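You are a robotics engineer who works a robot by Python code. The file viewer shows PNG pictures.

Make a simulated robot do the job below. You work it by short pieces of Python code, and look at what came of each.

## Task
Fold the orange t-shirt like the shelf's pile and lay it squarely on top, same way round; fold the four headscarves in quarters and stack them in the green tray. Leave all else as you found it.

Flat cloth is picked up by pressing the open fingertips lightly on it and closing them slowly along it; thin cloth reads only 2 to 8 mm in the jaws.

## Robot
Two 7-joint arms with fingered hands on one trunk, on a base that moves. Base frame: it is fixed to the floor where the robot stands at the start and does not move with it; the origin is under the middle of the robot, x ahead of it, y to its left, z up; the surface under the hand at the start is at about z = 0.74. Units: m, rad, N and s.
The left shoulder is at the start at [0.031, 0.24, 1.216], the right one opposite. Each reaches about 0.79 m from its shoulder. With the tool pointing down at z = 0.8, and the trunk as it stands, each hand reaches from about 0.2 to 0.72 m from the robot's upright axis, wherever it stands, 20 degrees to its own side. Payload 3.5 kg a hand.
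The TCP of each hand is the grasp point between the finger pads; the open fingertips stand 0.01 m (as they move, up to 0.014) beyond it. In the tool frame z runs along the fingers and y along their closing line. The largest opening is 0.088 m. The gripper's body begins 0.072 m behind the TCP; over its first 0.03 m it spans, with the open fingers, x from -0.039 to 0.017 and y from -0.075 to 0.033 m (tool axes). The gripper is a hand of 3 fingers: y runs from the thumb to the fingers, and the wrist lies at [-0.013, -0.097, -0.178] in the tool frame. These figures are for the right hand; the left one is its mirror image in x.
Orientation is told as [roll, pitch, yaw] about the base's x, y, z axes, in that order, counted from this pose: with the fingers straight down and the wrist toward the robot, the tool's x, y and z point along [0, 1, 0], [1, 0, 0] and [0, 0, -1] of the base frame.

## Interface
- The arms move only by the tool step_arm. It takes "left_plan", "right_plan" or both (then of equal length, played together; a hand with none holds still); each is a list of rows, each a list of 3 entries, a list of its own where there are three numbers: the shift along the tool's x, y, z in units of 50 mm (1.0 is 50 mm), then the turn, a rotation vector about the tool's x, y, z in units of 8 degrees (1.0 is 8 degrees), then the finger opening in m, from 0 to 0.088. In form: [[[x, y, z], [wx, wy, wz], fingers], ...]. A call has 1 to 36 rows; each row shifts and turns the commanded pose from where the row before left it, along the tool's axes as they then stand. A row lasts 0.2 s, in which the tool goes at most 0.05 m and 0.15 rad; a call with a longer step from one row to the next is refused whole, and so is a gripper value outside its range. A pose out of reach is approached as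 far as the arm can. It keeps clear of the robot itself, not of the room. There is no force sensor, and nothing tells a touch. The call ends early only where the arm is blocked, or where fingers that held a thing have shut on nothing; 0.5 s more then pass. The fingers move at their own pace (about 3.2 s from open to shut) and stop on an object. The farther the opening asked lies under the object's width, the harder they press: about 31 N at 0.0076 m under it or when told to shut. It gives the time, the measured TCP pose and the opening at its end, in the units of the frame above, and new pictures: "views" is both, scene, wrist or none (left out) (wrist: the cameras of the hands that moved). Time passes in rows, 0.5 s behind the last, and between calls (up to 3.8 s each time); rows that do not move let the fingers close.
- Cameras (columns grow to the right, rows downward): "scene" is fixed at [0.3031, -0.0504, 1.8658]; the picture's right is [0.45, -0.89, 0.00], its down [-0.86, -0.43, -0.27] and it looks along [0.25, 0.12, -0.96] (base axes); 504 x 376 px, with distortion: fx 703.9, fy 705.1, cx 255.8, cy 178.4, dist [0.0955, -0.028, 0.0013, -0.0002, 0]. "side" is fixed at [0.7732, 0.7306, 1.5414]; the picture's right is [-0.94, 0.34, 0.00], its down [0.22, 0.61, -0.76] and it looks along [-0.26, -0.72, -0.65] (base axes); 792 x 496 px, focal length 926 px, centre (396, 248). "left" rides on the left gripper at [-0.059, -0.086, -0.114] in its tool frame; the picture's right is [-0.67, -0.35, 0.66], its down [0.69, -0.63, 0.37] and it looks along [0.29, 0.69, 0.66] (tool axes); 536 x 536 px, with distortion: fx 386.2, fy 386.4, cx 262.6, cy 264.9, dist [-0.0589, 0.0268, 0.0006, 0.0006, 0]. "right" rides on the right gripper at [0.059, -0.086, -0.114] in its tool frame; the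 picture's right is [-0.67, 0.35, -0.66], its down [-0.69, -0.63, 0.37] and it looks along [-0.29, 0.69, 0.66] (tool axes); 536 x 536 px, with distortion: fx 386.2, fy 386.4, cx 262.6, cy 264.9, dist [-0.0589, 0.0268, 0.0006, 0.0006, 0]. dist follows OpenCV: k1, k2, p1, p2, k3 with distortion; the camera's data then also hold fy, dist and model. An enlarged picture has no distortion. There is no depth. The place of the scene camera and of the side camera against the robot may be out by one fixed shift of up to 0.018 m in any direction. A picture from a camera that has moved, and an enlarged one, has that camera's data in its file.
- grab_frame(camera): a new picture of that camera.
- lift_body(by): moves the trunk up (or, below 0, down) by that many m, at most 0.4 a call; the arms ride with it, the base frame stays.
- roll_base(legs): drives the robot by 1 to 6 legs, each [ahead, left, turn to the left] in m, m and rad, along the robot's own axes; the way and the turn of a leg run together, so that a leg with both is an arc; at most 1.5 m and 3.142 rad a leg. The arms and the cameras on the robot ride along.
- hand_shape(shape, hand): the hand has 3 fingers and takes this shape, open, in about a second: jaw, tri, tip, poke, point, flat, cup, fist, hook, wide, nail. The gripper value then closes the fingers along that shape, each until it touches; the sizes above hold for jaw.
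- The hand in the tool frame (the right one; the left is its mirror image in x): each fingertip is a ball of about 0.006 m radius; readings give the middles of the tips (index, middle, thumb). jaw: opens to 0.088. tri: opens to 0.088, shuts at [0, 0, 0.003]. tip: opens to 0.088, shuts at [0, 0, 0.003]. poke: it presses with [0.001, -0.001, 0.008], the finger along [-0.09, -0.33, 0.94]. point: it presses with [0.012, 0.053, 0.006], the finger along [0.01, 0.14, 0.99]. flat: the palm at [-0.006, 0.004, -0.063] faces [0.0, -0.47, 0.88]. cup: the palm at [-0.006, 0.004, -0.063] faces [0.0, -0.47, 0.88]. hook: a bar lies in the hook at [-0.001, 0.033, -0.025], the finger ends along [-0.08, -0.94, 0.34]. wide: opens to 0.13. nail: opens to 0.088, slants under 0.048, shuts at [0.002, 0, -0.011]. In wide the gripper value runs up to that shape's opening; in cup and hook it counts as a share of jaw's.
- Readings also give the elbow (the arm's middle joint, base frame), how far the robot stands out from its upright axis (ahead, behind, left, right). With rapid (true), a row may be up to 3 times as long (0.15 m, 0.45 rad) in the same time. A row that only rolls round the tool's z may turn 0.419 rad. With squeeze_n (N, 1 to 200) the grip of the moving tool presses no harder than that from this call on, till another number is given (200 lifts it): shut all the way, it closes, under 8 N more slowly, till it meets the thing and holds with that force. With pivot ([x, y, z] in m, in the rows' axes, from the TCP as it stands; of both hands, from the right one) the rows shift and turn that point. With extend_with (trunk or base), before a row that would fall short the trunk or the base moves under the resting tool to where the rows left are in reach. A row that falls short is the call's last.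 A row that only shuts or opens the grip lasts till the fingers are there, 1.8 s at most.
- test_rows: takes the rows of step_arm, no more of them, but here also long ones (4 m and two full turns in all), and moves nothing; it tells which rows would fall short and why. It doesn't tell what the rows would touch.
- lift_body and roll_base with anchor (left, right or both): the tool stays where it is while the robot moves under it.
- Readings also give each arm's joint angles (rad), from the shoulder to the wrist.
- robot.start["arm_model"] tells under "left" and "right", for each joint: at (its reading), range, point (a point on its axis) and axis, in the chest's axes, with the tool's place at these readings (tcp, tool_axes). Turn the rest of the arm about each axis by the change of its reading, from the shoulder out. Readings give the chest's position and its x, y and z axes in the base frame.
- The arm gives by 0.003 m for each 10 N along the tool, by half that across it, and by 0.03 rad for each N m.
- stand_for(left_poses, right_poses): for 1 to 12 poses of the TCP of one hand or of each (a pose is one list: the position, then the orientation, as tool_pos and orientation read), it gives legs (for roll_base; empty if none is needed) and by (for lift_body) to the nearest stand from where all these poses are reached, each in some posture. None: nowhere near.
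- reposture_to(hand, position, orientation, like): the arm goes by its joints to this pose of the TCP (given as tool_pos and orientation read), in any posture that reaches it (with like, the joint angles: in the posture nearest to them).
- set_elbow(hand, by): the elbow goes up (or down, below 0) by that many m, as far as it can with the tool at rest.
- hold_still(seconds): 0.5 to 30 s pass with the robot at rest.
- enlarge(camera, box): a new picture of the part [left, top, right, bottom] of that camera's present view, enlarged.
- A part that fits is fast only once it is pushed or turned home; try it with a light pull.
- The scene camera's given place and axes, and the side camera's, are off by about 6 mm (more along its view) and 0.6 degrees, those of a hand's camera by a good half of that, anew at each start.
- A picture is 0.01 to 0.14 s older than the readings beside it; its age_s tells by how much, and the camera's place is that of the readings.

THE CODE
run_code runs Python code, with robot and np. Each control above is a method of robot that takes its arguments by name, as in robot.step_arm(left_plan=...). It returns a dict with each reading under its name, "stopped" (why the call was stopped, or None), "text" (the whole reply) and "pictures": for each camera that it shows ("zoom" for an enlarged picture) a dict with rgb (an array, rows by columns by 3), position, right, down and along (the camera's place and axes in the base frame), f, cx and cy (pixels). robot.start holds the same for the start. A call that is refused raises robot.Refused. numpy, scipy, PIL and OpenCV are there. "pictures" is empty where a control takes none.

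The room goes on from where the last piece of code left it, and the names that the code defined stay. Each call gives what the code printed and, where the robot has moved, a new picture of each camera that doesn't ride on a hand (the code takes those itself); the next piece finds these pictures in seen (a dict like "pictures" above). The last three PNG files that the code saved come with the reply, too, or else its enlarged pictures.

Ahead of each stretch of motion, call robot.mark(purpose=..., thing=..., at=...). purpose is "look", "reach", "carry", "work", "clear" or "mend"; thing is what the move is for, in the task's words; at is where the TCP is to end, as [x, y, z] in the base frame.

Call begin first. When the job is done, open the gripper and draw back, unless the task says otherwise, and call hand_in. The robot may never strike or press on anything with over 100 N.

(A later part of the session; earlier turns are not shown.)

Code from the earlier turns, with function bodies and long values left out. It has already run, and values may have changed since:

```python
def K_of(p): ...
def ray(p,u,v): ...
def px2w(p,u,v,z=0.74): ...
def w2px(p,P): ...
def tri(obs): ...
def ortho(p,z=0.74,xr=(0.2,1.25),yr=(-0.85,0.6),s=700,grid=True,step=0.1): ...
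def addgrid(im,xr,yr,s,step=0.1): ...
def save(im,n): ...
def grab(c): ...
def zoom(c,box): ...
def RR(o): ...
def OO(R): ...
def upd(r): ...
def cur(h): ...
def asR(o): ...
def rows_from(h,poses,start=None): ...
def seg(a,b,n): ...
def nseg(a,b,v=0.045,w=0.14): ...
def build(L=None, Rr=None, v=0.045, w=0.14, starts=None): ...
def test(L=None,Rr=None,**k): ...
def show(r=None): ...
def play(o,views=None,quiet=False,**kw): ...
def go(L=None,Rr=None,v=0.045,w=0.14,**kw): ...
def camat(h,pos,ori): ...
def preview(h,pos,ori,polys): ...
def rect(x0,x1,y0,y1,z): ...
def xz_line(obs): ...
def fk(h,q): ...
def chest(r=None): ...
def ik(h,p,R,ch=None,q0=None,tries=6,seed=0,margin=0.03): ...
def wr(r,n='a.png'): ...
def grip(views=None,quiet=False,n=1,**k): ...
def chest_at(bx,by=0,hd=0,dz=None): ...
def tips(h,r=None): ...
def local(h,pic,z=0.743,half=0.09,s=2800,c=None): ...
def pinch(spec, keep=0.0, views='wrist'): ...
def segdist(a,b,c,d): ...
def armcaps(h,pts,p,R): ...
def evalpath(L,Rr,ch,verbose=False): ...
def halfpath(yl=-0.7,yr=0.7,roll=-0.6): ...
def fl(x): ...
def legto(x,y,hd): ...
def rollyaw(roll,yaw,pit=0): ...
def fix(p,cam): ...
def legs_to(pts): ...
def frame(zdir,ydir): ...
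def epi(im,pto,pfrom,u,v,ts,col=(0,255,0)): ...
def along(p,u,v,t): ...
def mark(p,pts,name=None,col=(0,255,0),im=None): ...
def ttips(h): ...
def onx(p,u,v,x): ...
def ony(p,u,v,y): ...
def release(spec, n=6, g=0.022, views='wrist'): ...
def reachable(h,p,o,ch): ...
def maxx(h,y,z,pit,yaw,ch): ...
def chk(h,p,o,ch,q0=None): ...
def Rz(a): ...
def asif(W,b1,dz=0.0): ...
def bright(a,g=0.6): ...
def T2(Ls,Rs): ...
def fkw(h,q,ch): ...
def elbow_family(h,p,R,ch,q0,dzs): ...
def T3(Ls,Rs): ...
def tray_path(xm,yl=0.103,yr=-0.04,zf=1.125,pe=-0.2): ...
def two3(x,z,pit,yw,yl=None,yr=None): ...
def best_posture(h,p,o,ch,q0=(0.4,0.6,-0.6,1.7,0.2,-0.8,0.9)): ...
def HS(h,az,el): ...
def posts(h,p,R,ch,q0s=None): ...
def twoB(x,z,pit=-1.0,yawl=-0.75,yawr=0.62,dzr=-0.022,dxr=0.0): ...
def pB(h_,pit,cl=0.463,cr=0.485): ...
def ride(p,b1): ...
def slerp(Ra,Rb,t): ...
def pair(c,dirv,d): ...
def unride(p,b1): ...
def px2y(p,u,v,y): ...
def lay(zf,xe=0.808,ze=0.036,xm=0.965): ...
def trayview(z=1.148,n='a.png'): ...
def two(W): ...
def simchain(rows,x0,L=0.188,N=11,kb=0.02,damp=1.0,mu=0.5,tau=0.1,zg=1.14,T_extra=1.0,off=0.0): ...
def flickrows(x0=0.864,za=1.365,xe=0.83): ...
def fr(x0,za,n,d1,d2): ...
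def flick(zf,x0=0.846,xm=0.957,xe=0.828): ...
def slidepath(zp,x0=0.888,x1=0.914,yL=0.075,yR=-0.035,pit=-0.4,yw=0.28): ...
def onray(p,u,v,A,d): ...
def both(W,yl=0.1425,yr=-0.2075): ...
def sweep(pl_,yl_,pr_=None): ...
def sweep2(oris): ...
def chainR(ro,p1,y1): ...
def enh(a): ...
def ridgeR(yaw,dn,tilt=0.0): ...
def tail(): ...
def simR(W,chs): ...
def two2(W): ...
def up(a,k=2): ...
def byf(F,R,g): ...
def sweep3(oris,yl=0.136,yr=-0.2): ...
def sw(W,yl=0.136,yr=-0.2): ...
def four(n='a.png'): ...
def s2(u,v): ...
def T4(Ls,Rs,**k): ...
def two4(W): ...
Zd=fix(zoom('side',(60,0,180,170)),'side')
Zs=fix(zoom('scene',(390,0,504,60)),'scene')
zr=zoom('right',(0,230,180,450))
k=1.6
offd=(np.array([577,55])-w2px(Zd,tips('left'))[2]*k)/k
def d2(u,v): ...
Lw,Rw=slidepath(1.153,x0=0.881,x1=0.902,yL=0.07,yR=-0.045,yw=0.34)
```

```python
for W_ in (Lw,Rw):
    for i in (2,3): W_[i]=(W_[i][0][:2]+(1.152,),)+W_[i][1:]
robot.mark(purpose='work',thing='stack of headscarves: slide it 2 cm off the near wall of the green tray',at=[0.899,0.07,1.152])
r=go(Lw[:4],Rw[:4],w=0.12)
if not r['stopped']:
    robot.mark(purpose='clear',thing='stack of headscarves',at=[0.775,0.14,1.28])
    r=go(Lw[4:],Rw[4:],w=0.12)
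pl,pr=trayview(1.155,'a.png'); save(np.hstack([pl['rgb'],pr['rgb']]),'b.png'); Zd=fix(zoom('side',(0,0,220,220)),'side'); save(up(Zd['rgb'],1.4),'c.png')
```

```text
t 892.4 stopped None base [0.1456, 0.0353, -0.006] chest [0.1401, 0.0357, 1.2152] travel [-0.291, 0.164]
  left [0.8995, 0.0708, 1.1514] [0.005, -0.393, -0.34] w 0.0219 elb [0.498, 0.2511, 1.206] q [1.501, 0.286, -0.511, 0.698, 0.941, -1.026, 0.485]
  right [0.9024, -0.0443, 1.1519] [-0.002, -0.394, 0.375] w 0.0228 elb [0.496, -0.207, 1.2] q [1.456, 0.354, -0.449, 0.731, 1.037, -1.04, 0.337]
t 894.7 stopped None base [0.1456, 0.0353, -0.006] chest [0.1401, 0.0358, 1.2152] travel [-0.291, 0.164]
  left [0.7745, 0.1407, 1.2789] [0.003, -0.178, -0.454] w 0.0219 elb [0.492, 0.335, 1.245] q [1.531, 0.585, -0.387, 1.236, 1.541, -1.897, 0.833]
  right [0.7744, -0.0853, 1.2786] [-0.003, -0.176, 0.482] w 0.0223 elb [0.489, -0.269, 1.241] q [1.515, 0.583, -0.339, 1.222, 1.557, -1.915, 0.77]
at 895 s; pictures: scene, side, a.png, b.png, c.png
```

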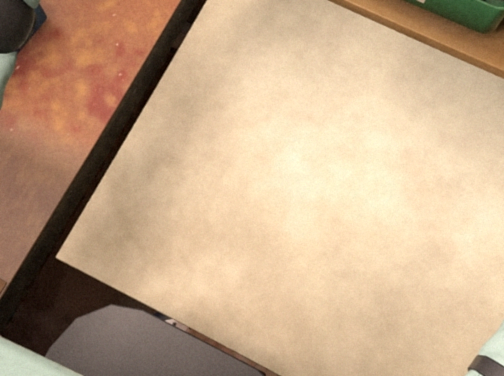

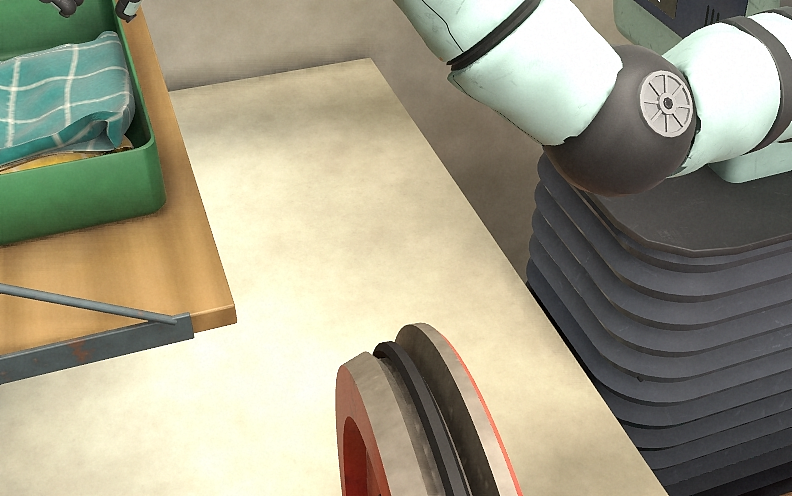

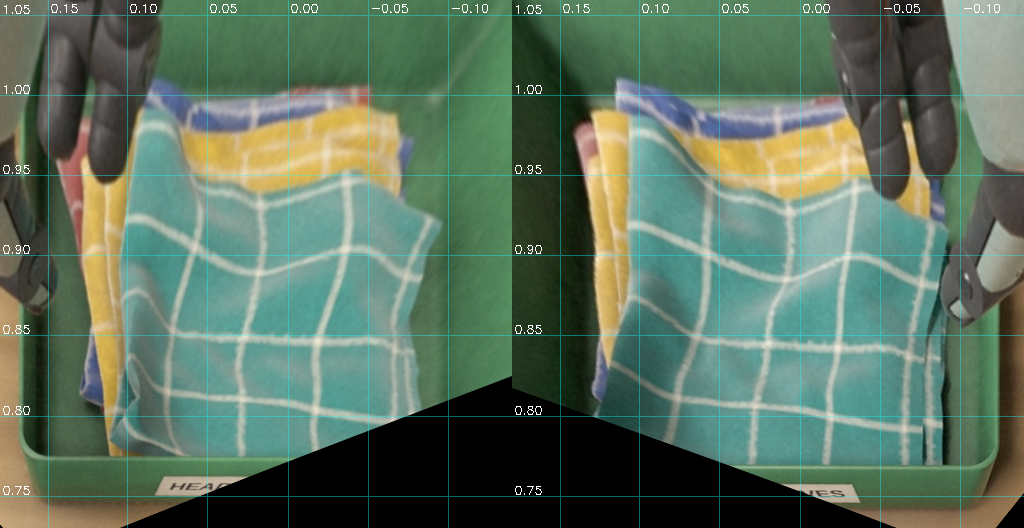

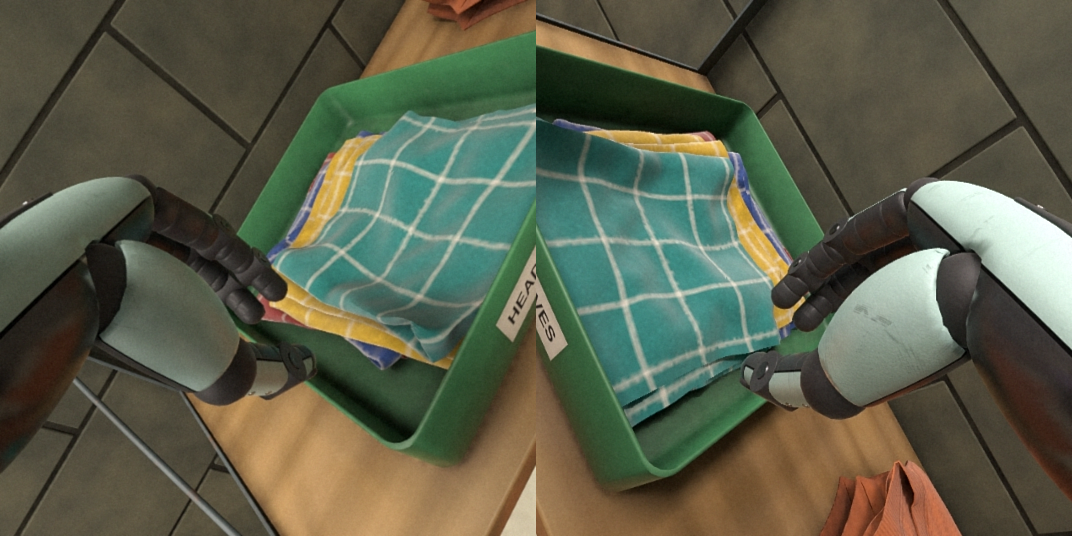

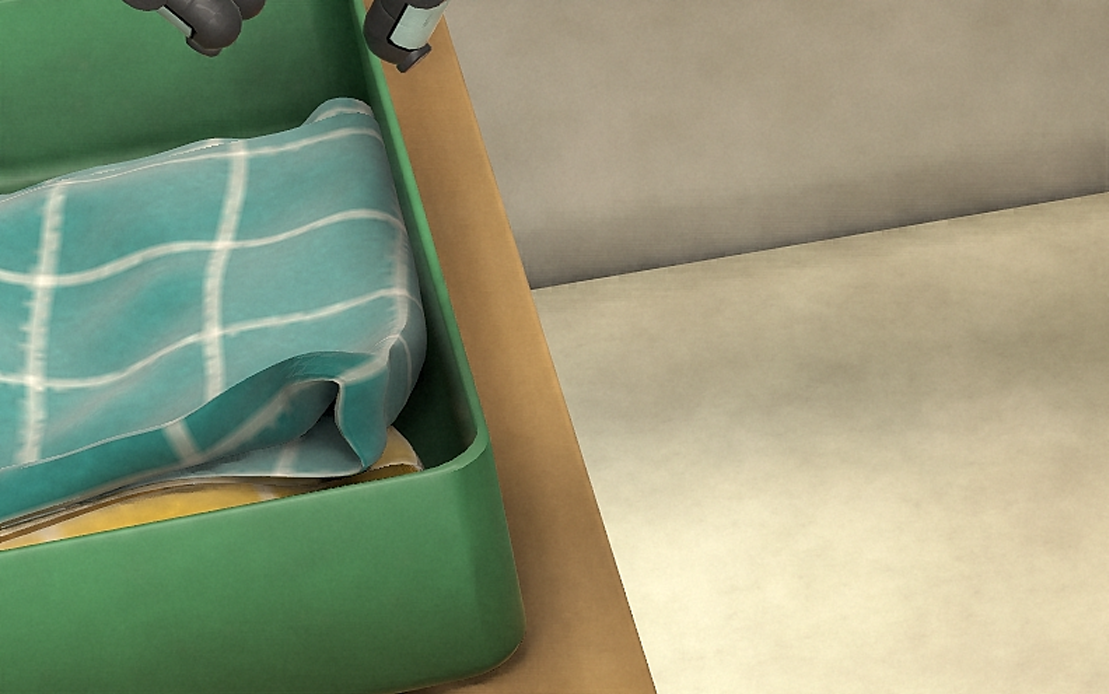

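```python
show()
pl=grab('left'); pr=grab('right'); print(np.round(pl['position'],4),np.round(pr['position'],4))
a=ortho(pl,1.143,(0.73,1.07),(-0.14,0.18),2200,True,0.05); b=ortho(pr,1.143,(0.73,1.07),(-0.14,0.18),2200,True,0.05)
save(np.hstack([bright(a,0.8),bright(b,0.8)]),'a.png')
zl=zoom('left',(250,90,536,380)); zr=zoom('right',(0,110,290,440))
save(up(bright(zl['rgb'],0.8),1.7),'b.png'); save(up(bright(zr['rgb'],0.75),1.7),'c.png')
```

```text
t 894.7 stopped None base [0.1456, 0.0353, -0.006] chest [0.1401, 0.0358, 1.2152] travel [-0.291, 0.164]
  left [0.7745, 0.1407, 1.2789] [0.003, -0.178, -0.454] w 0.0219 elb [0.492, 0.335, 1.245] q [1.531, 0.585, -0.387, 1.236, 1.541, -1.897, 0.833]
  right [0.7744, -0.0853, 1.2786] [-0.003, -0.176, 0.482] w 0.0223 elb [0.489, -0.269, 1.241] q [1.515, 0.583, -0.339, 1.222, 1.557, -1.915, 0.77]
[0.6542 0.1334 1.3746] [ 0.655  -0.0808  1.3752]
at 895 s; pictures: a.png, b.png, c.png
```

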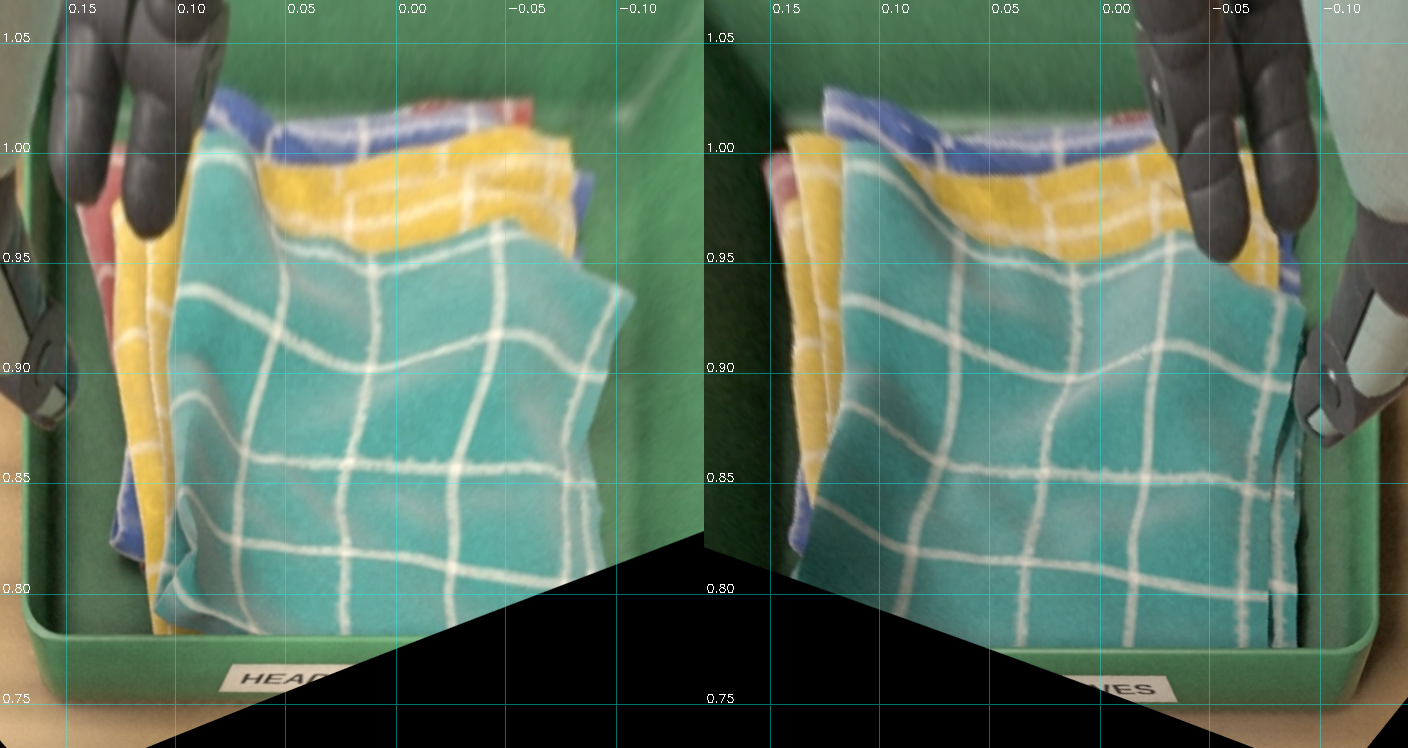

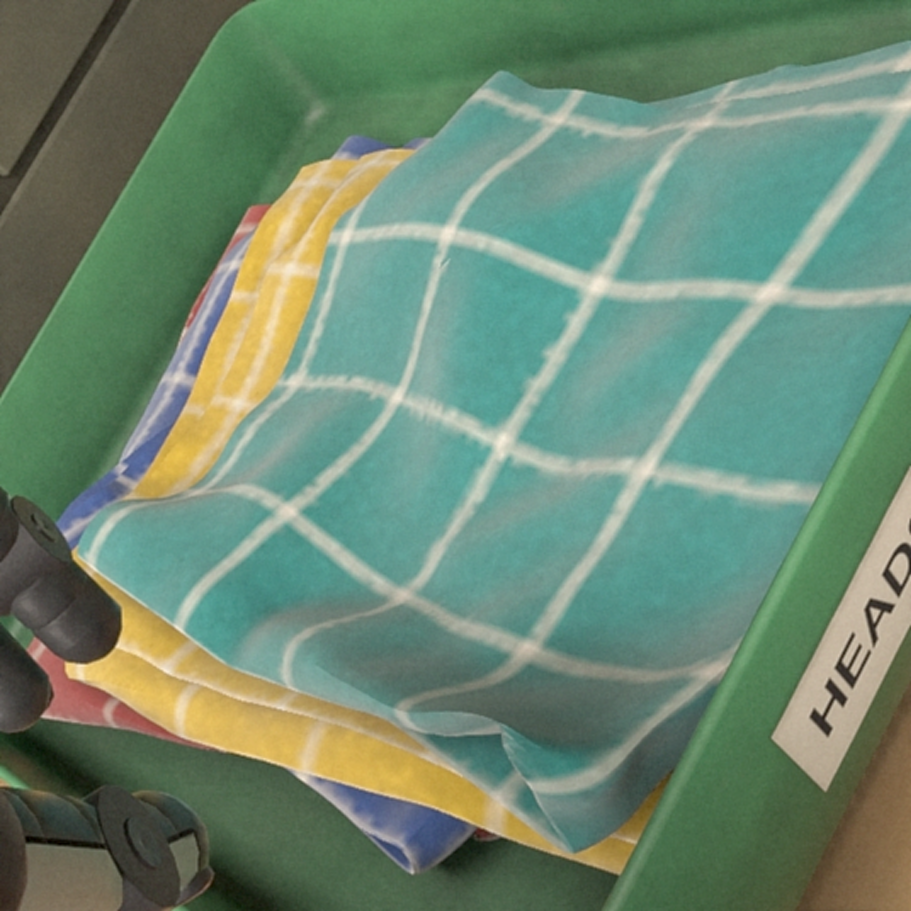

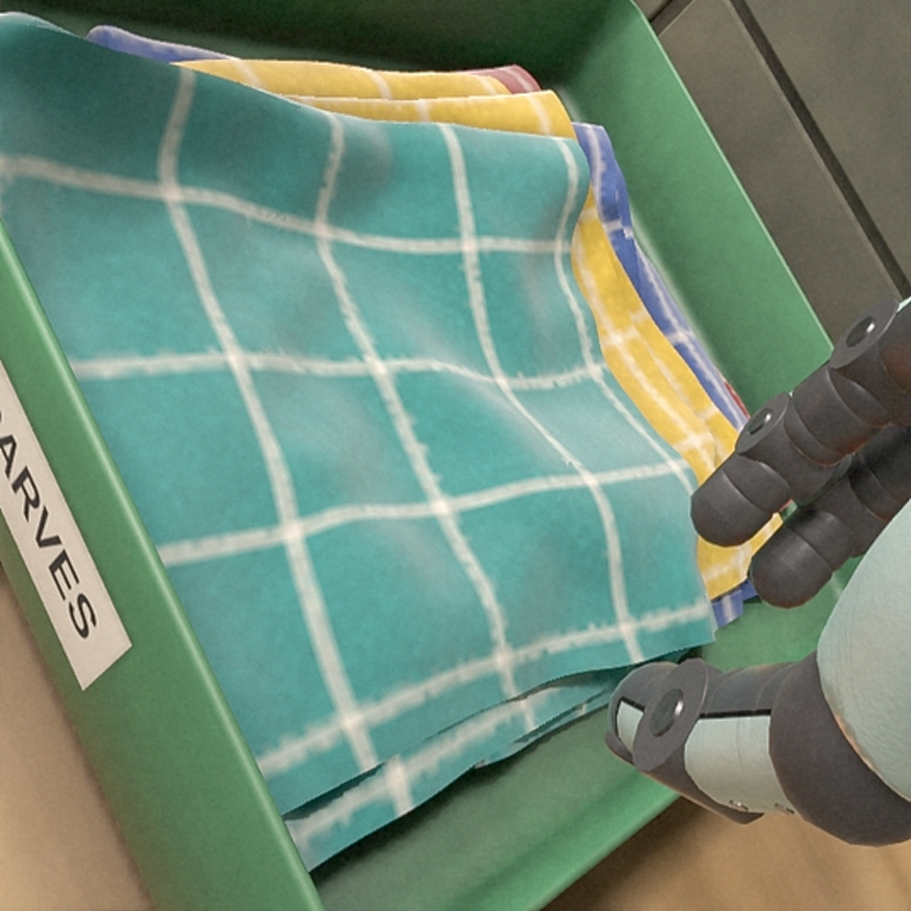

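```python
Lw=[((0.70,0.135,1.285),(0,-0.45,-0.45),0.07,0.025),((0.61,0.13,1.27),(0,-0.7,-0.45),0.07,0.022)]
Rw=[((0.70,-0.10,1.285),(0,-0.45,0.45),0.07,0.025),((0.61,-0.12,1.27),(0,-0.7,0.4),0.07,0.022)]
t=T4(Lw,Rw); print(t); ev=evalpath(Lw,Rw,chest(),True)
if t.startswith('every'):
    robot.mark(purpose='clear',thing='green tray with the stacked headscarves',at=[0.61,0.13,1.27])
    r=go(Lw,Rw,w=0.1,views='wrist')
    pl=grab('left'); pr=grab('right'); save(np.hstack([bright(pl['rgb'],0.8),bright(pr['rgb'],0.8)]),'a.png')
```

```text
every row is in reach
(np.float64(0.0), np.float64(0.0), np.float64(0.185)) [0.48 0.39 1.19] [ 0.46 -0.34  1.18] [ 1.29  0.71 -0.32  1.84  1.44 -1.83  1.09] [ 1.24  0.74 -0.23  1.84  1.49 -1.84  1.01]
(np.float64(0.0), np.float64(0.0), np.float64(0.2)) [0.45 0.43 1.14] [ 0.41 -0.39  1.12] [ 1.07  0.77 -0.27  2.35  1.25 -1.82  1.33] [ 0.94  0.84 -0.08  2.37  1.34 -1.79  1.22]
t 897.1 stopped None base [0.1456, 0.0353, -0.006] chest [0.1383, 0.0356, 1.2153] travel [-0.291, 0.164]
  left [0.6094, 0.1294, 1.271] [-0.005, -0.7, -0.447] w 0.0689 elb [0.443, 0.424, 1.141] q [1.075, 0.759, -0.26, 2.344, 1.255, -1.831, 1.335]
  right [0.6089, -0.1202, 1.2703] [0.004, -0.702, 0.4] w 0.0699 elb [0.41, -0.388, 1.125] q [0.939, 0.84, -0.075, 2.365, 1.34, -1.792, 1.22]
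at 897 s; pictures: scene, side, a.png
```

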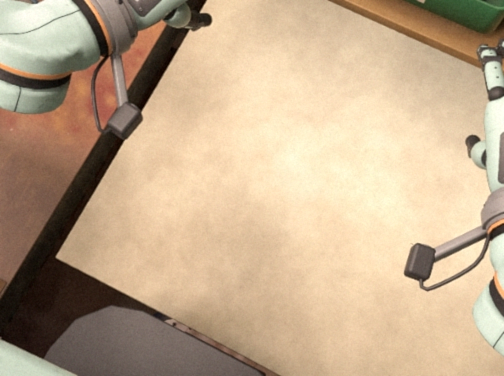

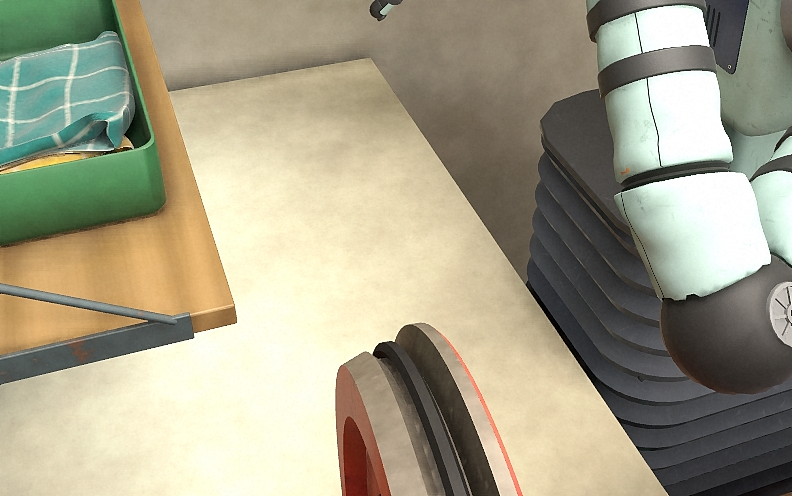

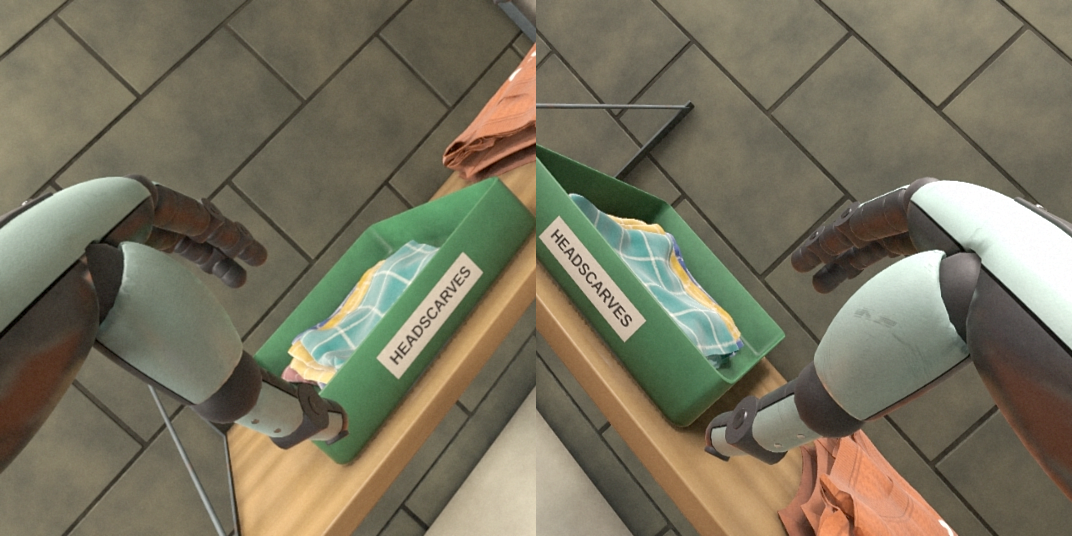

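```python
show()
zl=zoom('left',(400,20,536,200)); zr=zoom('right',(220,400,440,536)); zt=zoom('right',(0,140,270,430))
save(bright(zl['rgb'],0.8),'a.png'); save(bright(zr['rgb'],0.8),'b.png'); save(bright(zt['rgb'],0.8),'c.png')
```

```text
t 897.1 stopped None base [0.1456, 0.0353, -0.006] chest [0.1383, 0.0356, 1.2153] travel [-0.291, 0.164]
  left [0.6094, 0.1294, 1.271] [-0.005, -0.7, -0.447] w 0.0689 elb [0.443, 0.424, 1.141] q [1.075, 0.759, -0.26, 2.344, 1.255, -1.831, 1.335]
  right [0.6089, -0.1202, 1.2703] [0.004, -0.702, 0.4] w 0.0699 elb [0.41, -0.388, 1.125] q [0.939, 0.84, -0.075, 2.365, 1.34, -1.792, 1.22]
at 897 s; pictures: a.png, b.png, c.png
```

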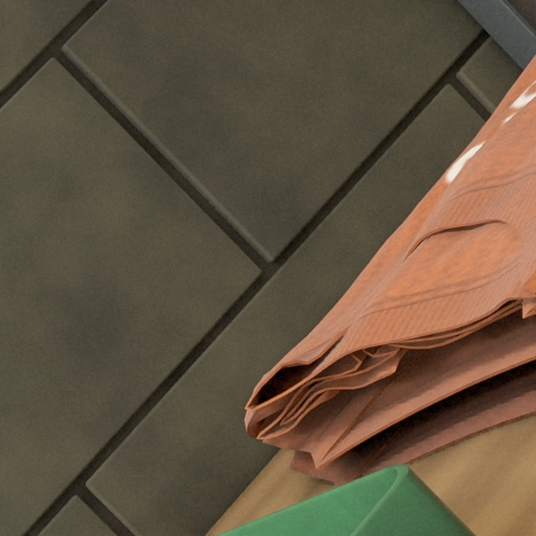

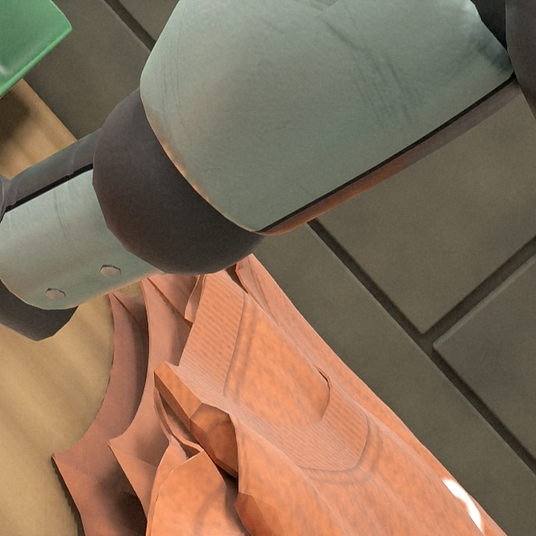

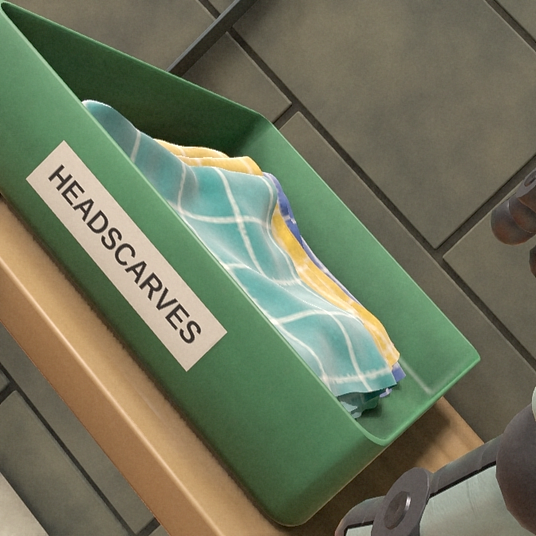

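Request:
hand_in()

```text
Handed in.
```

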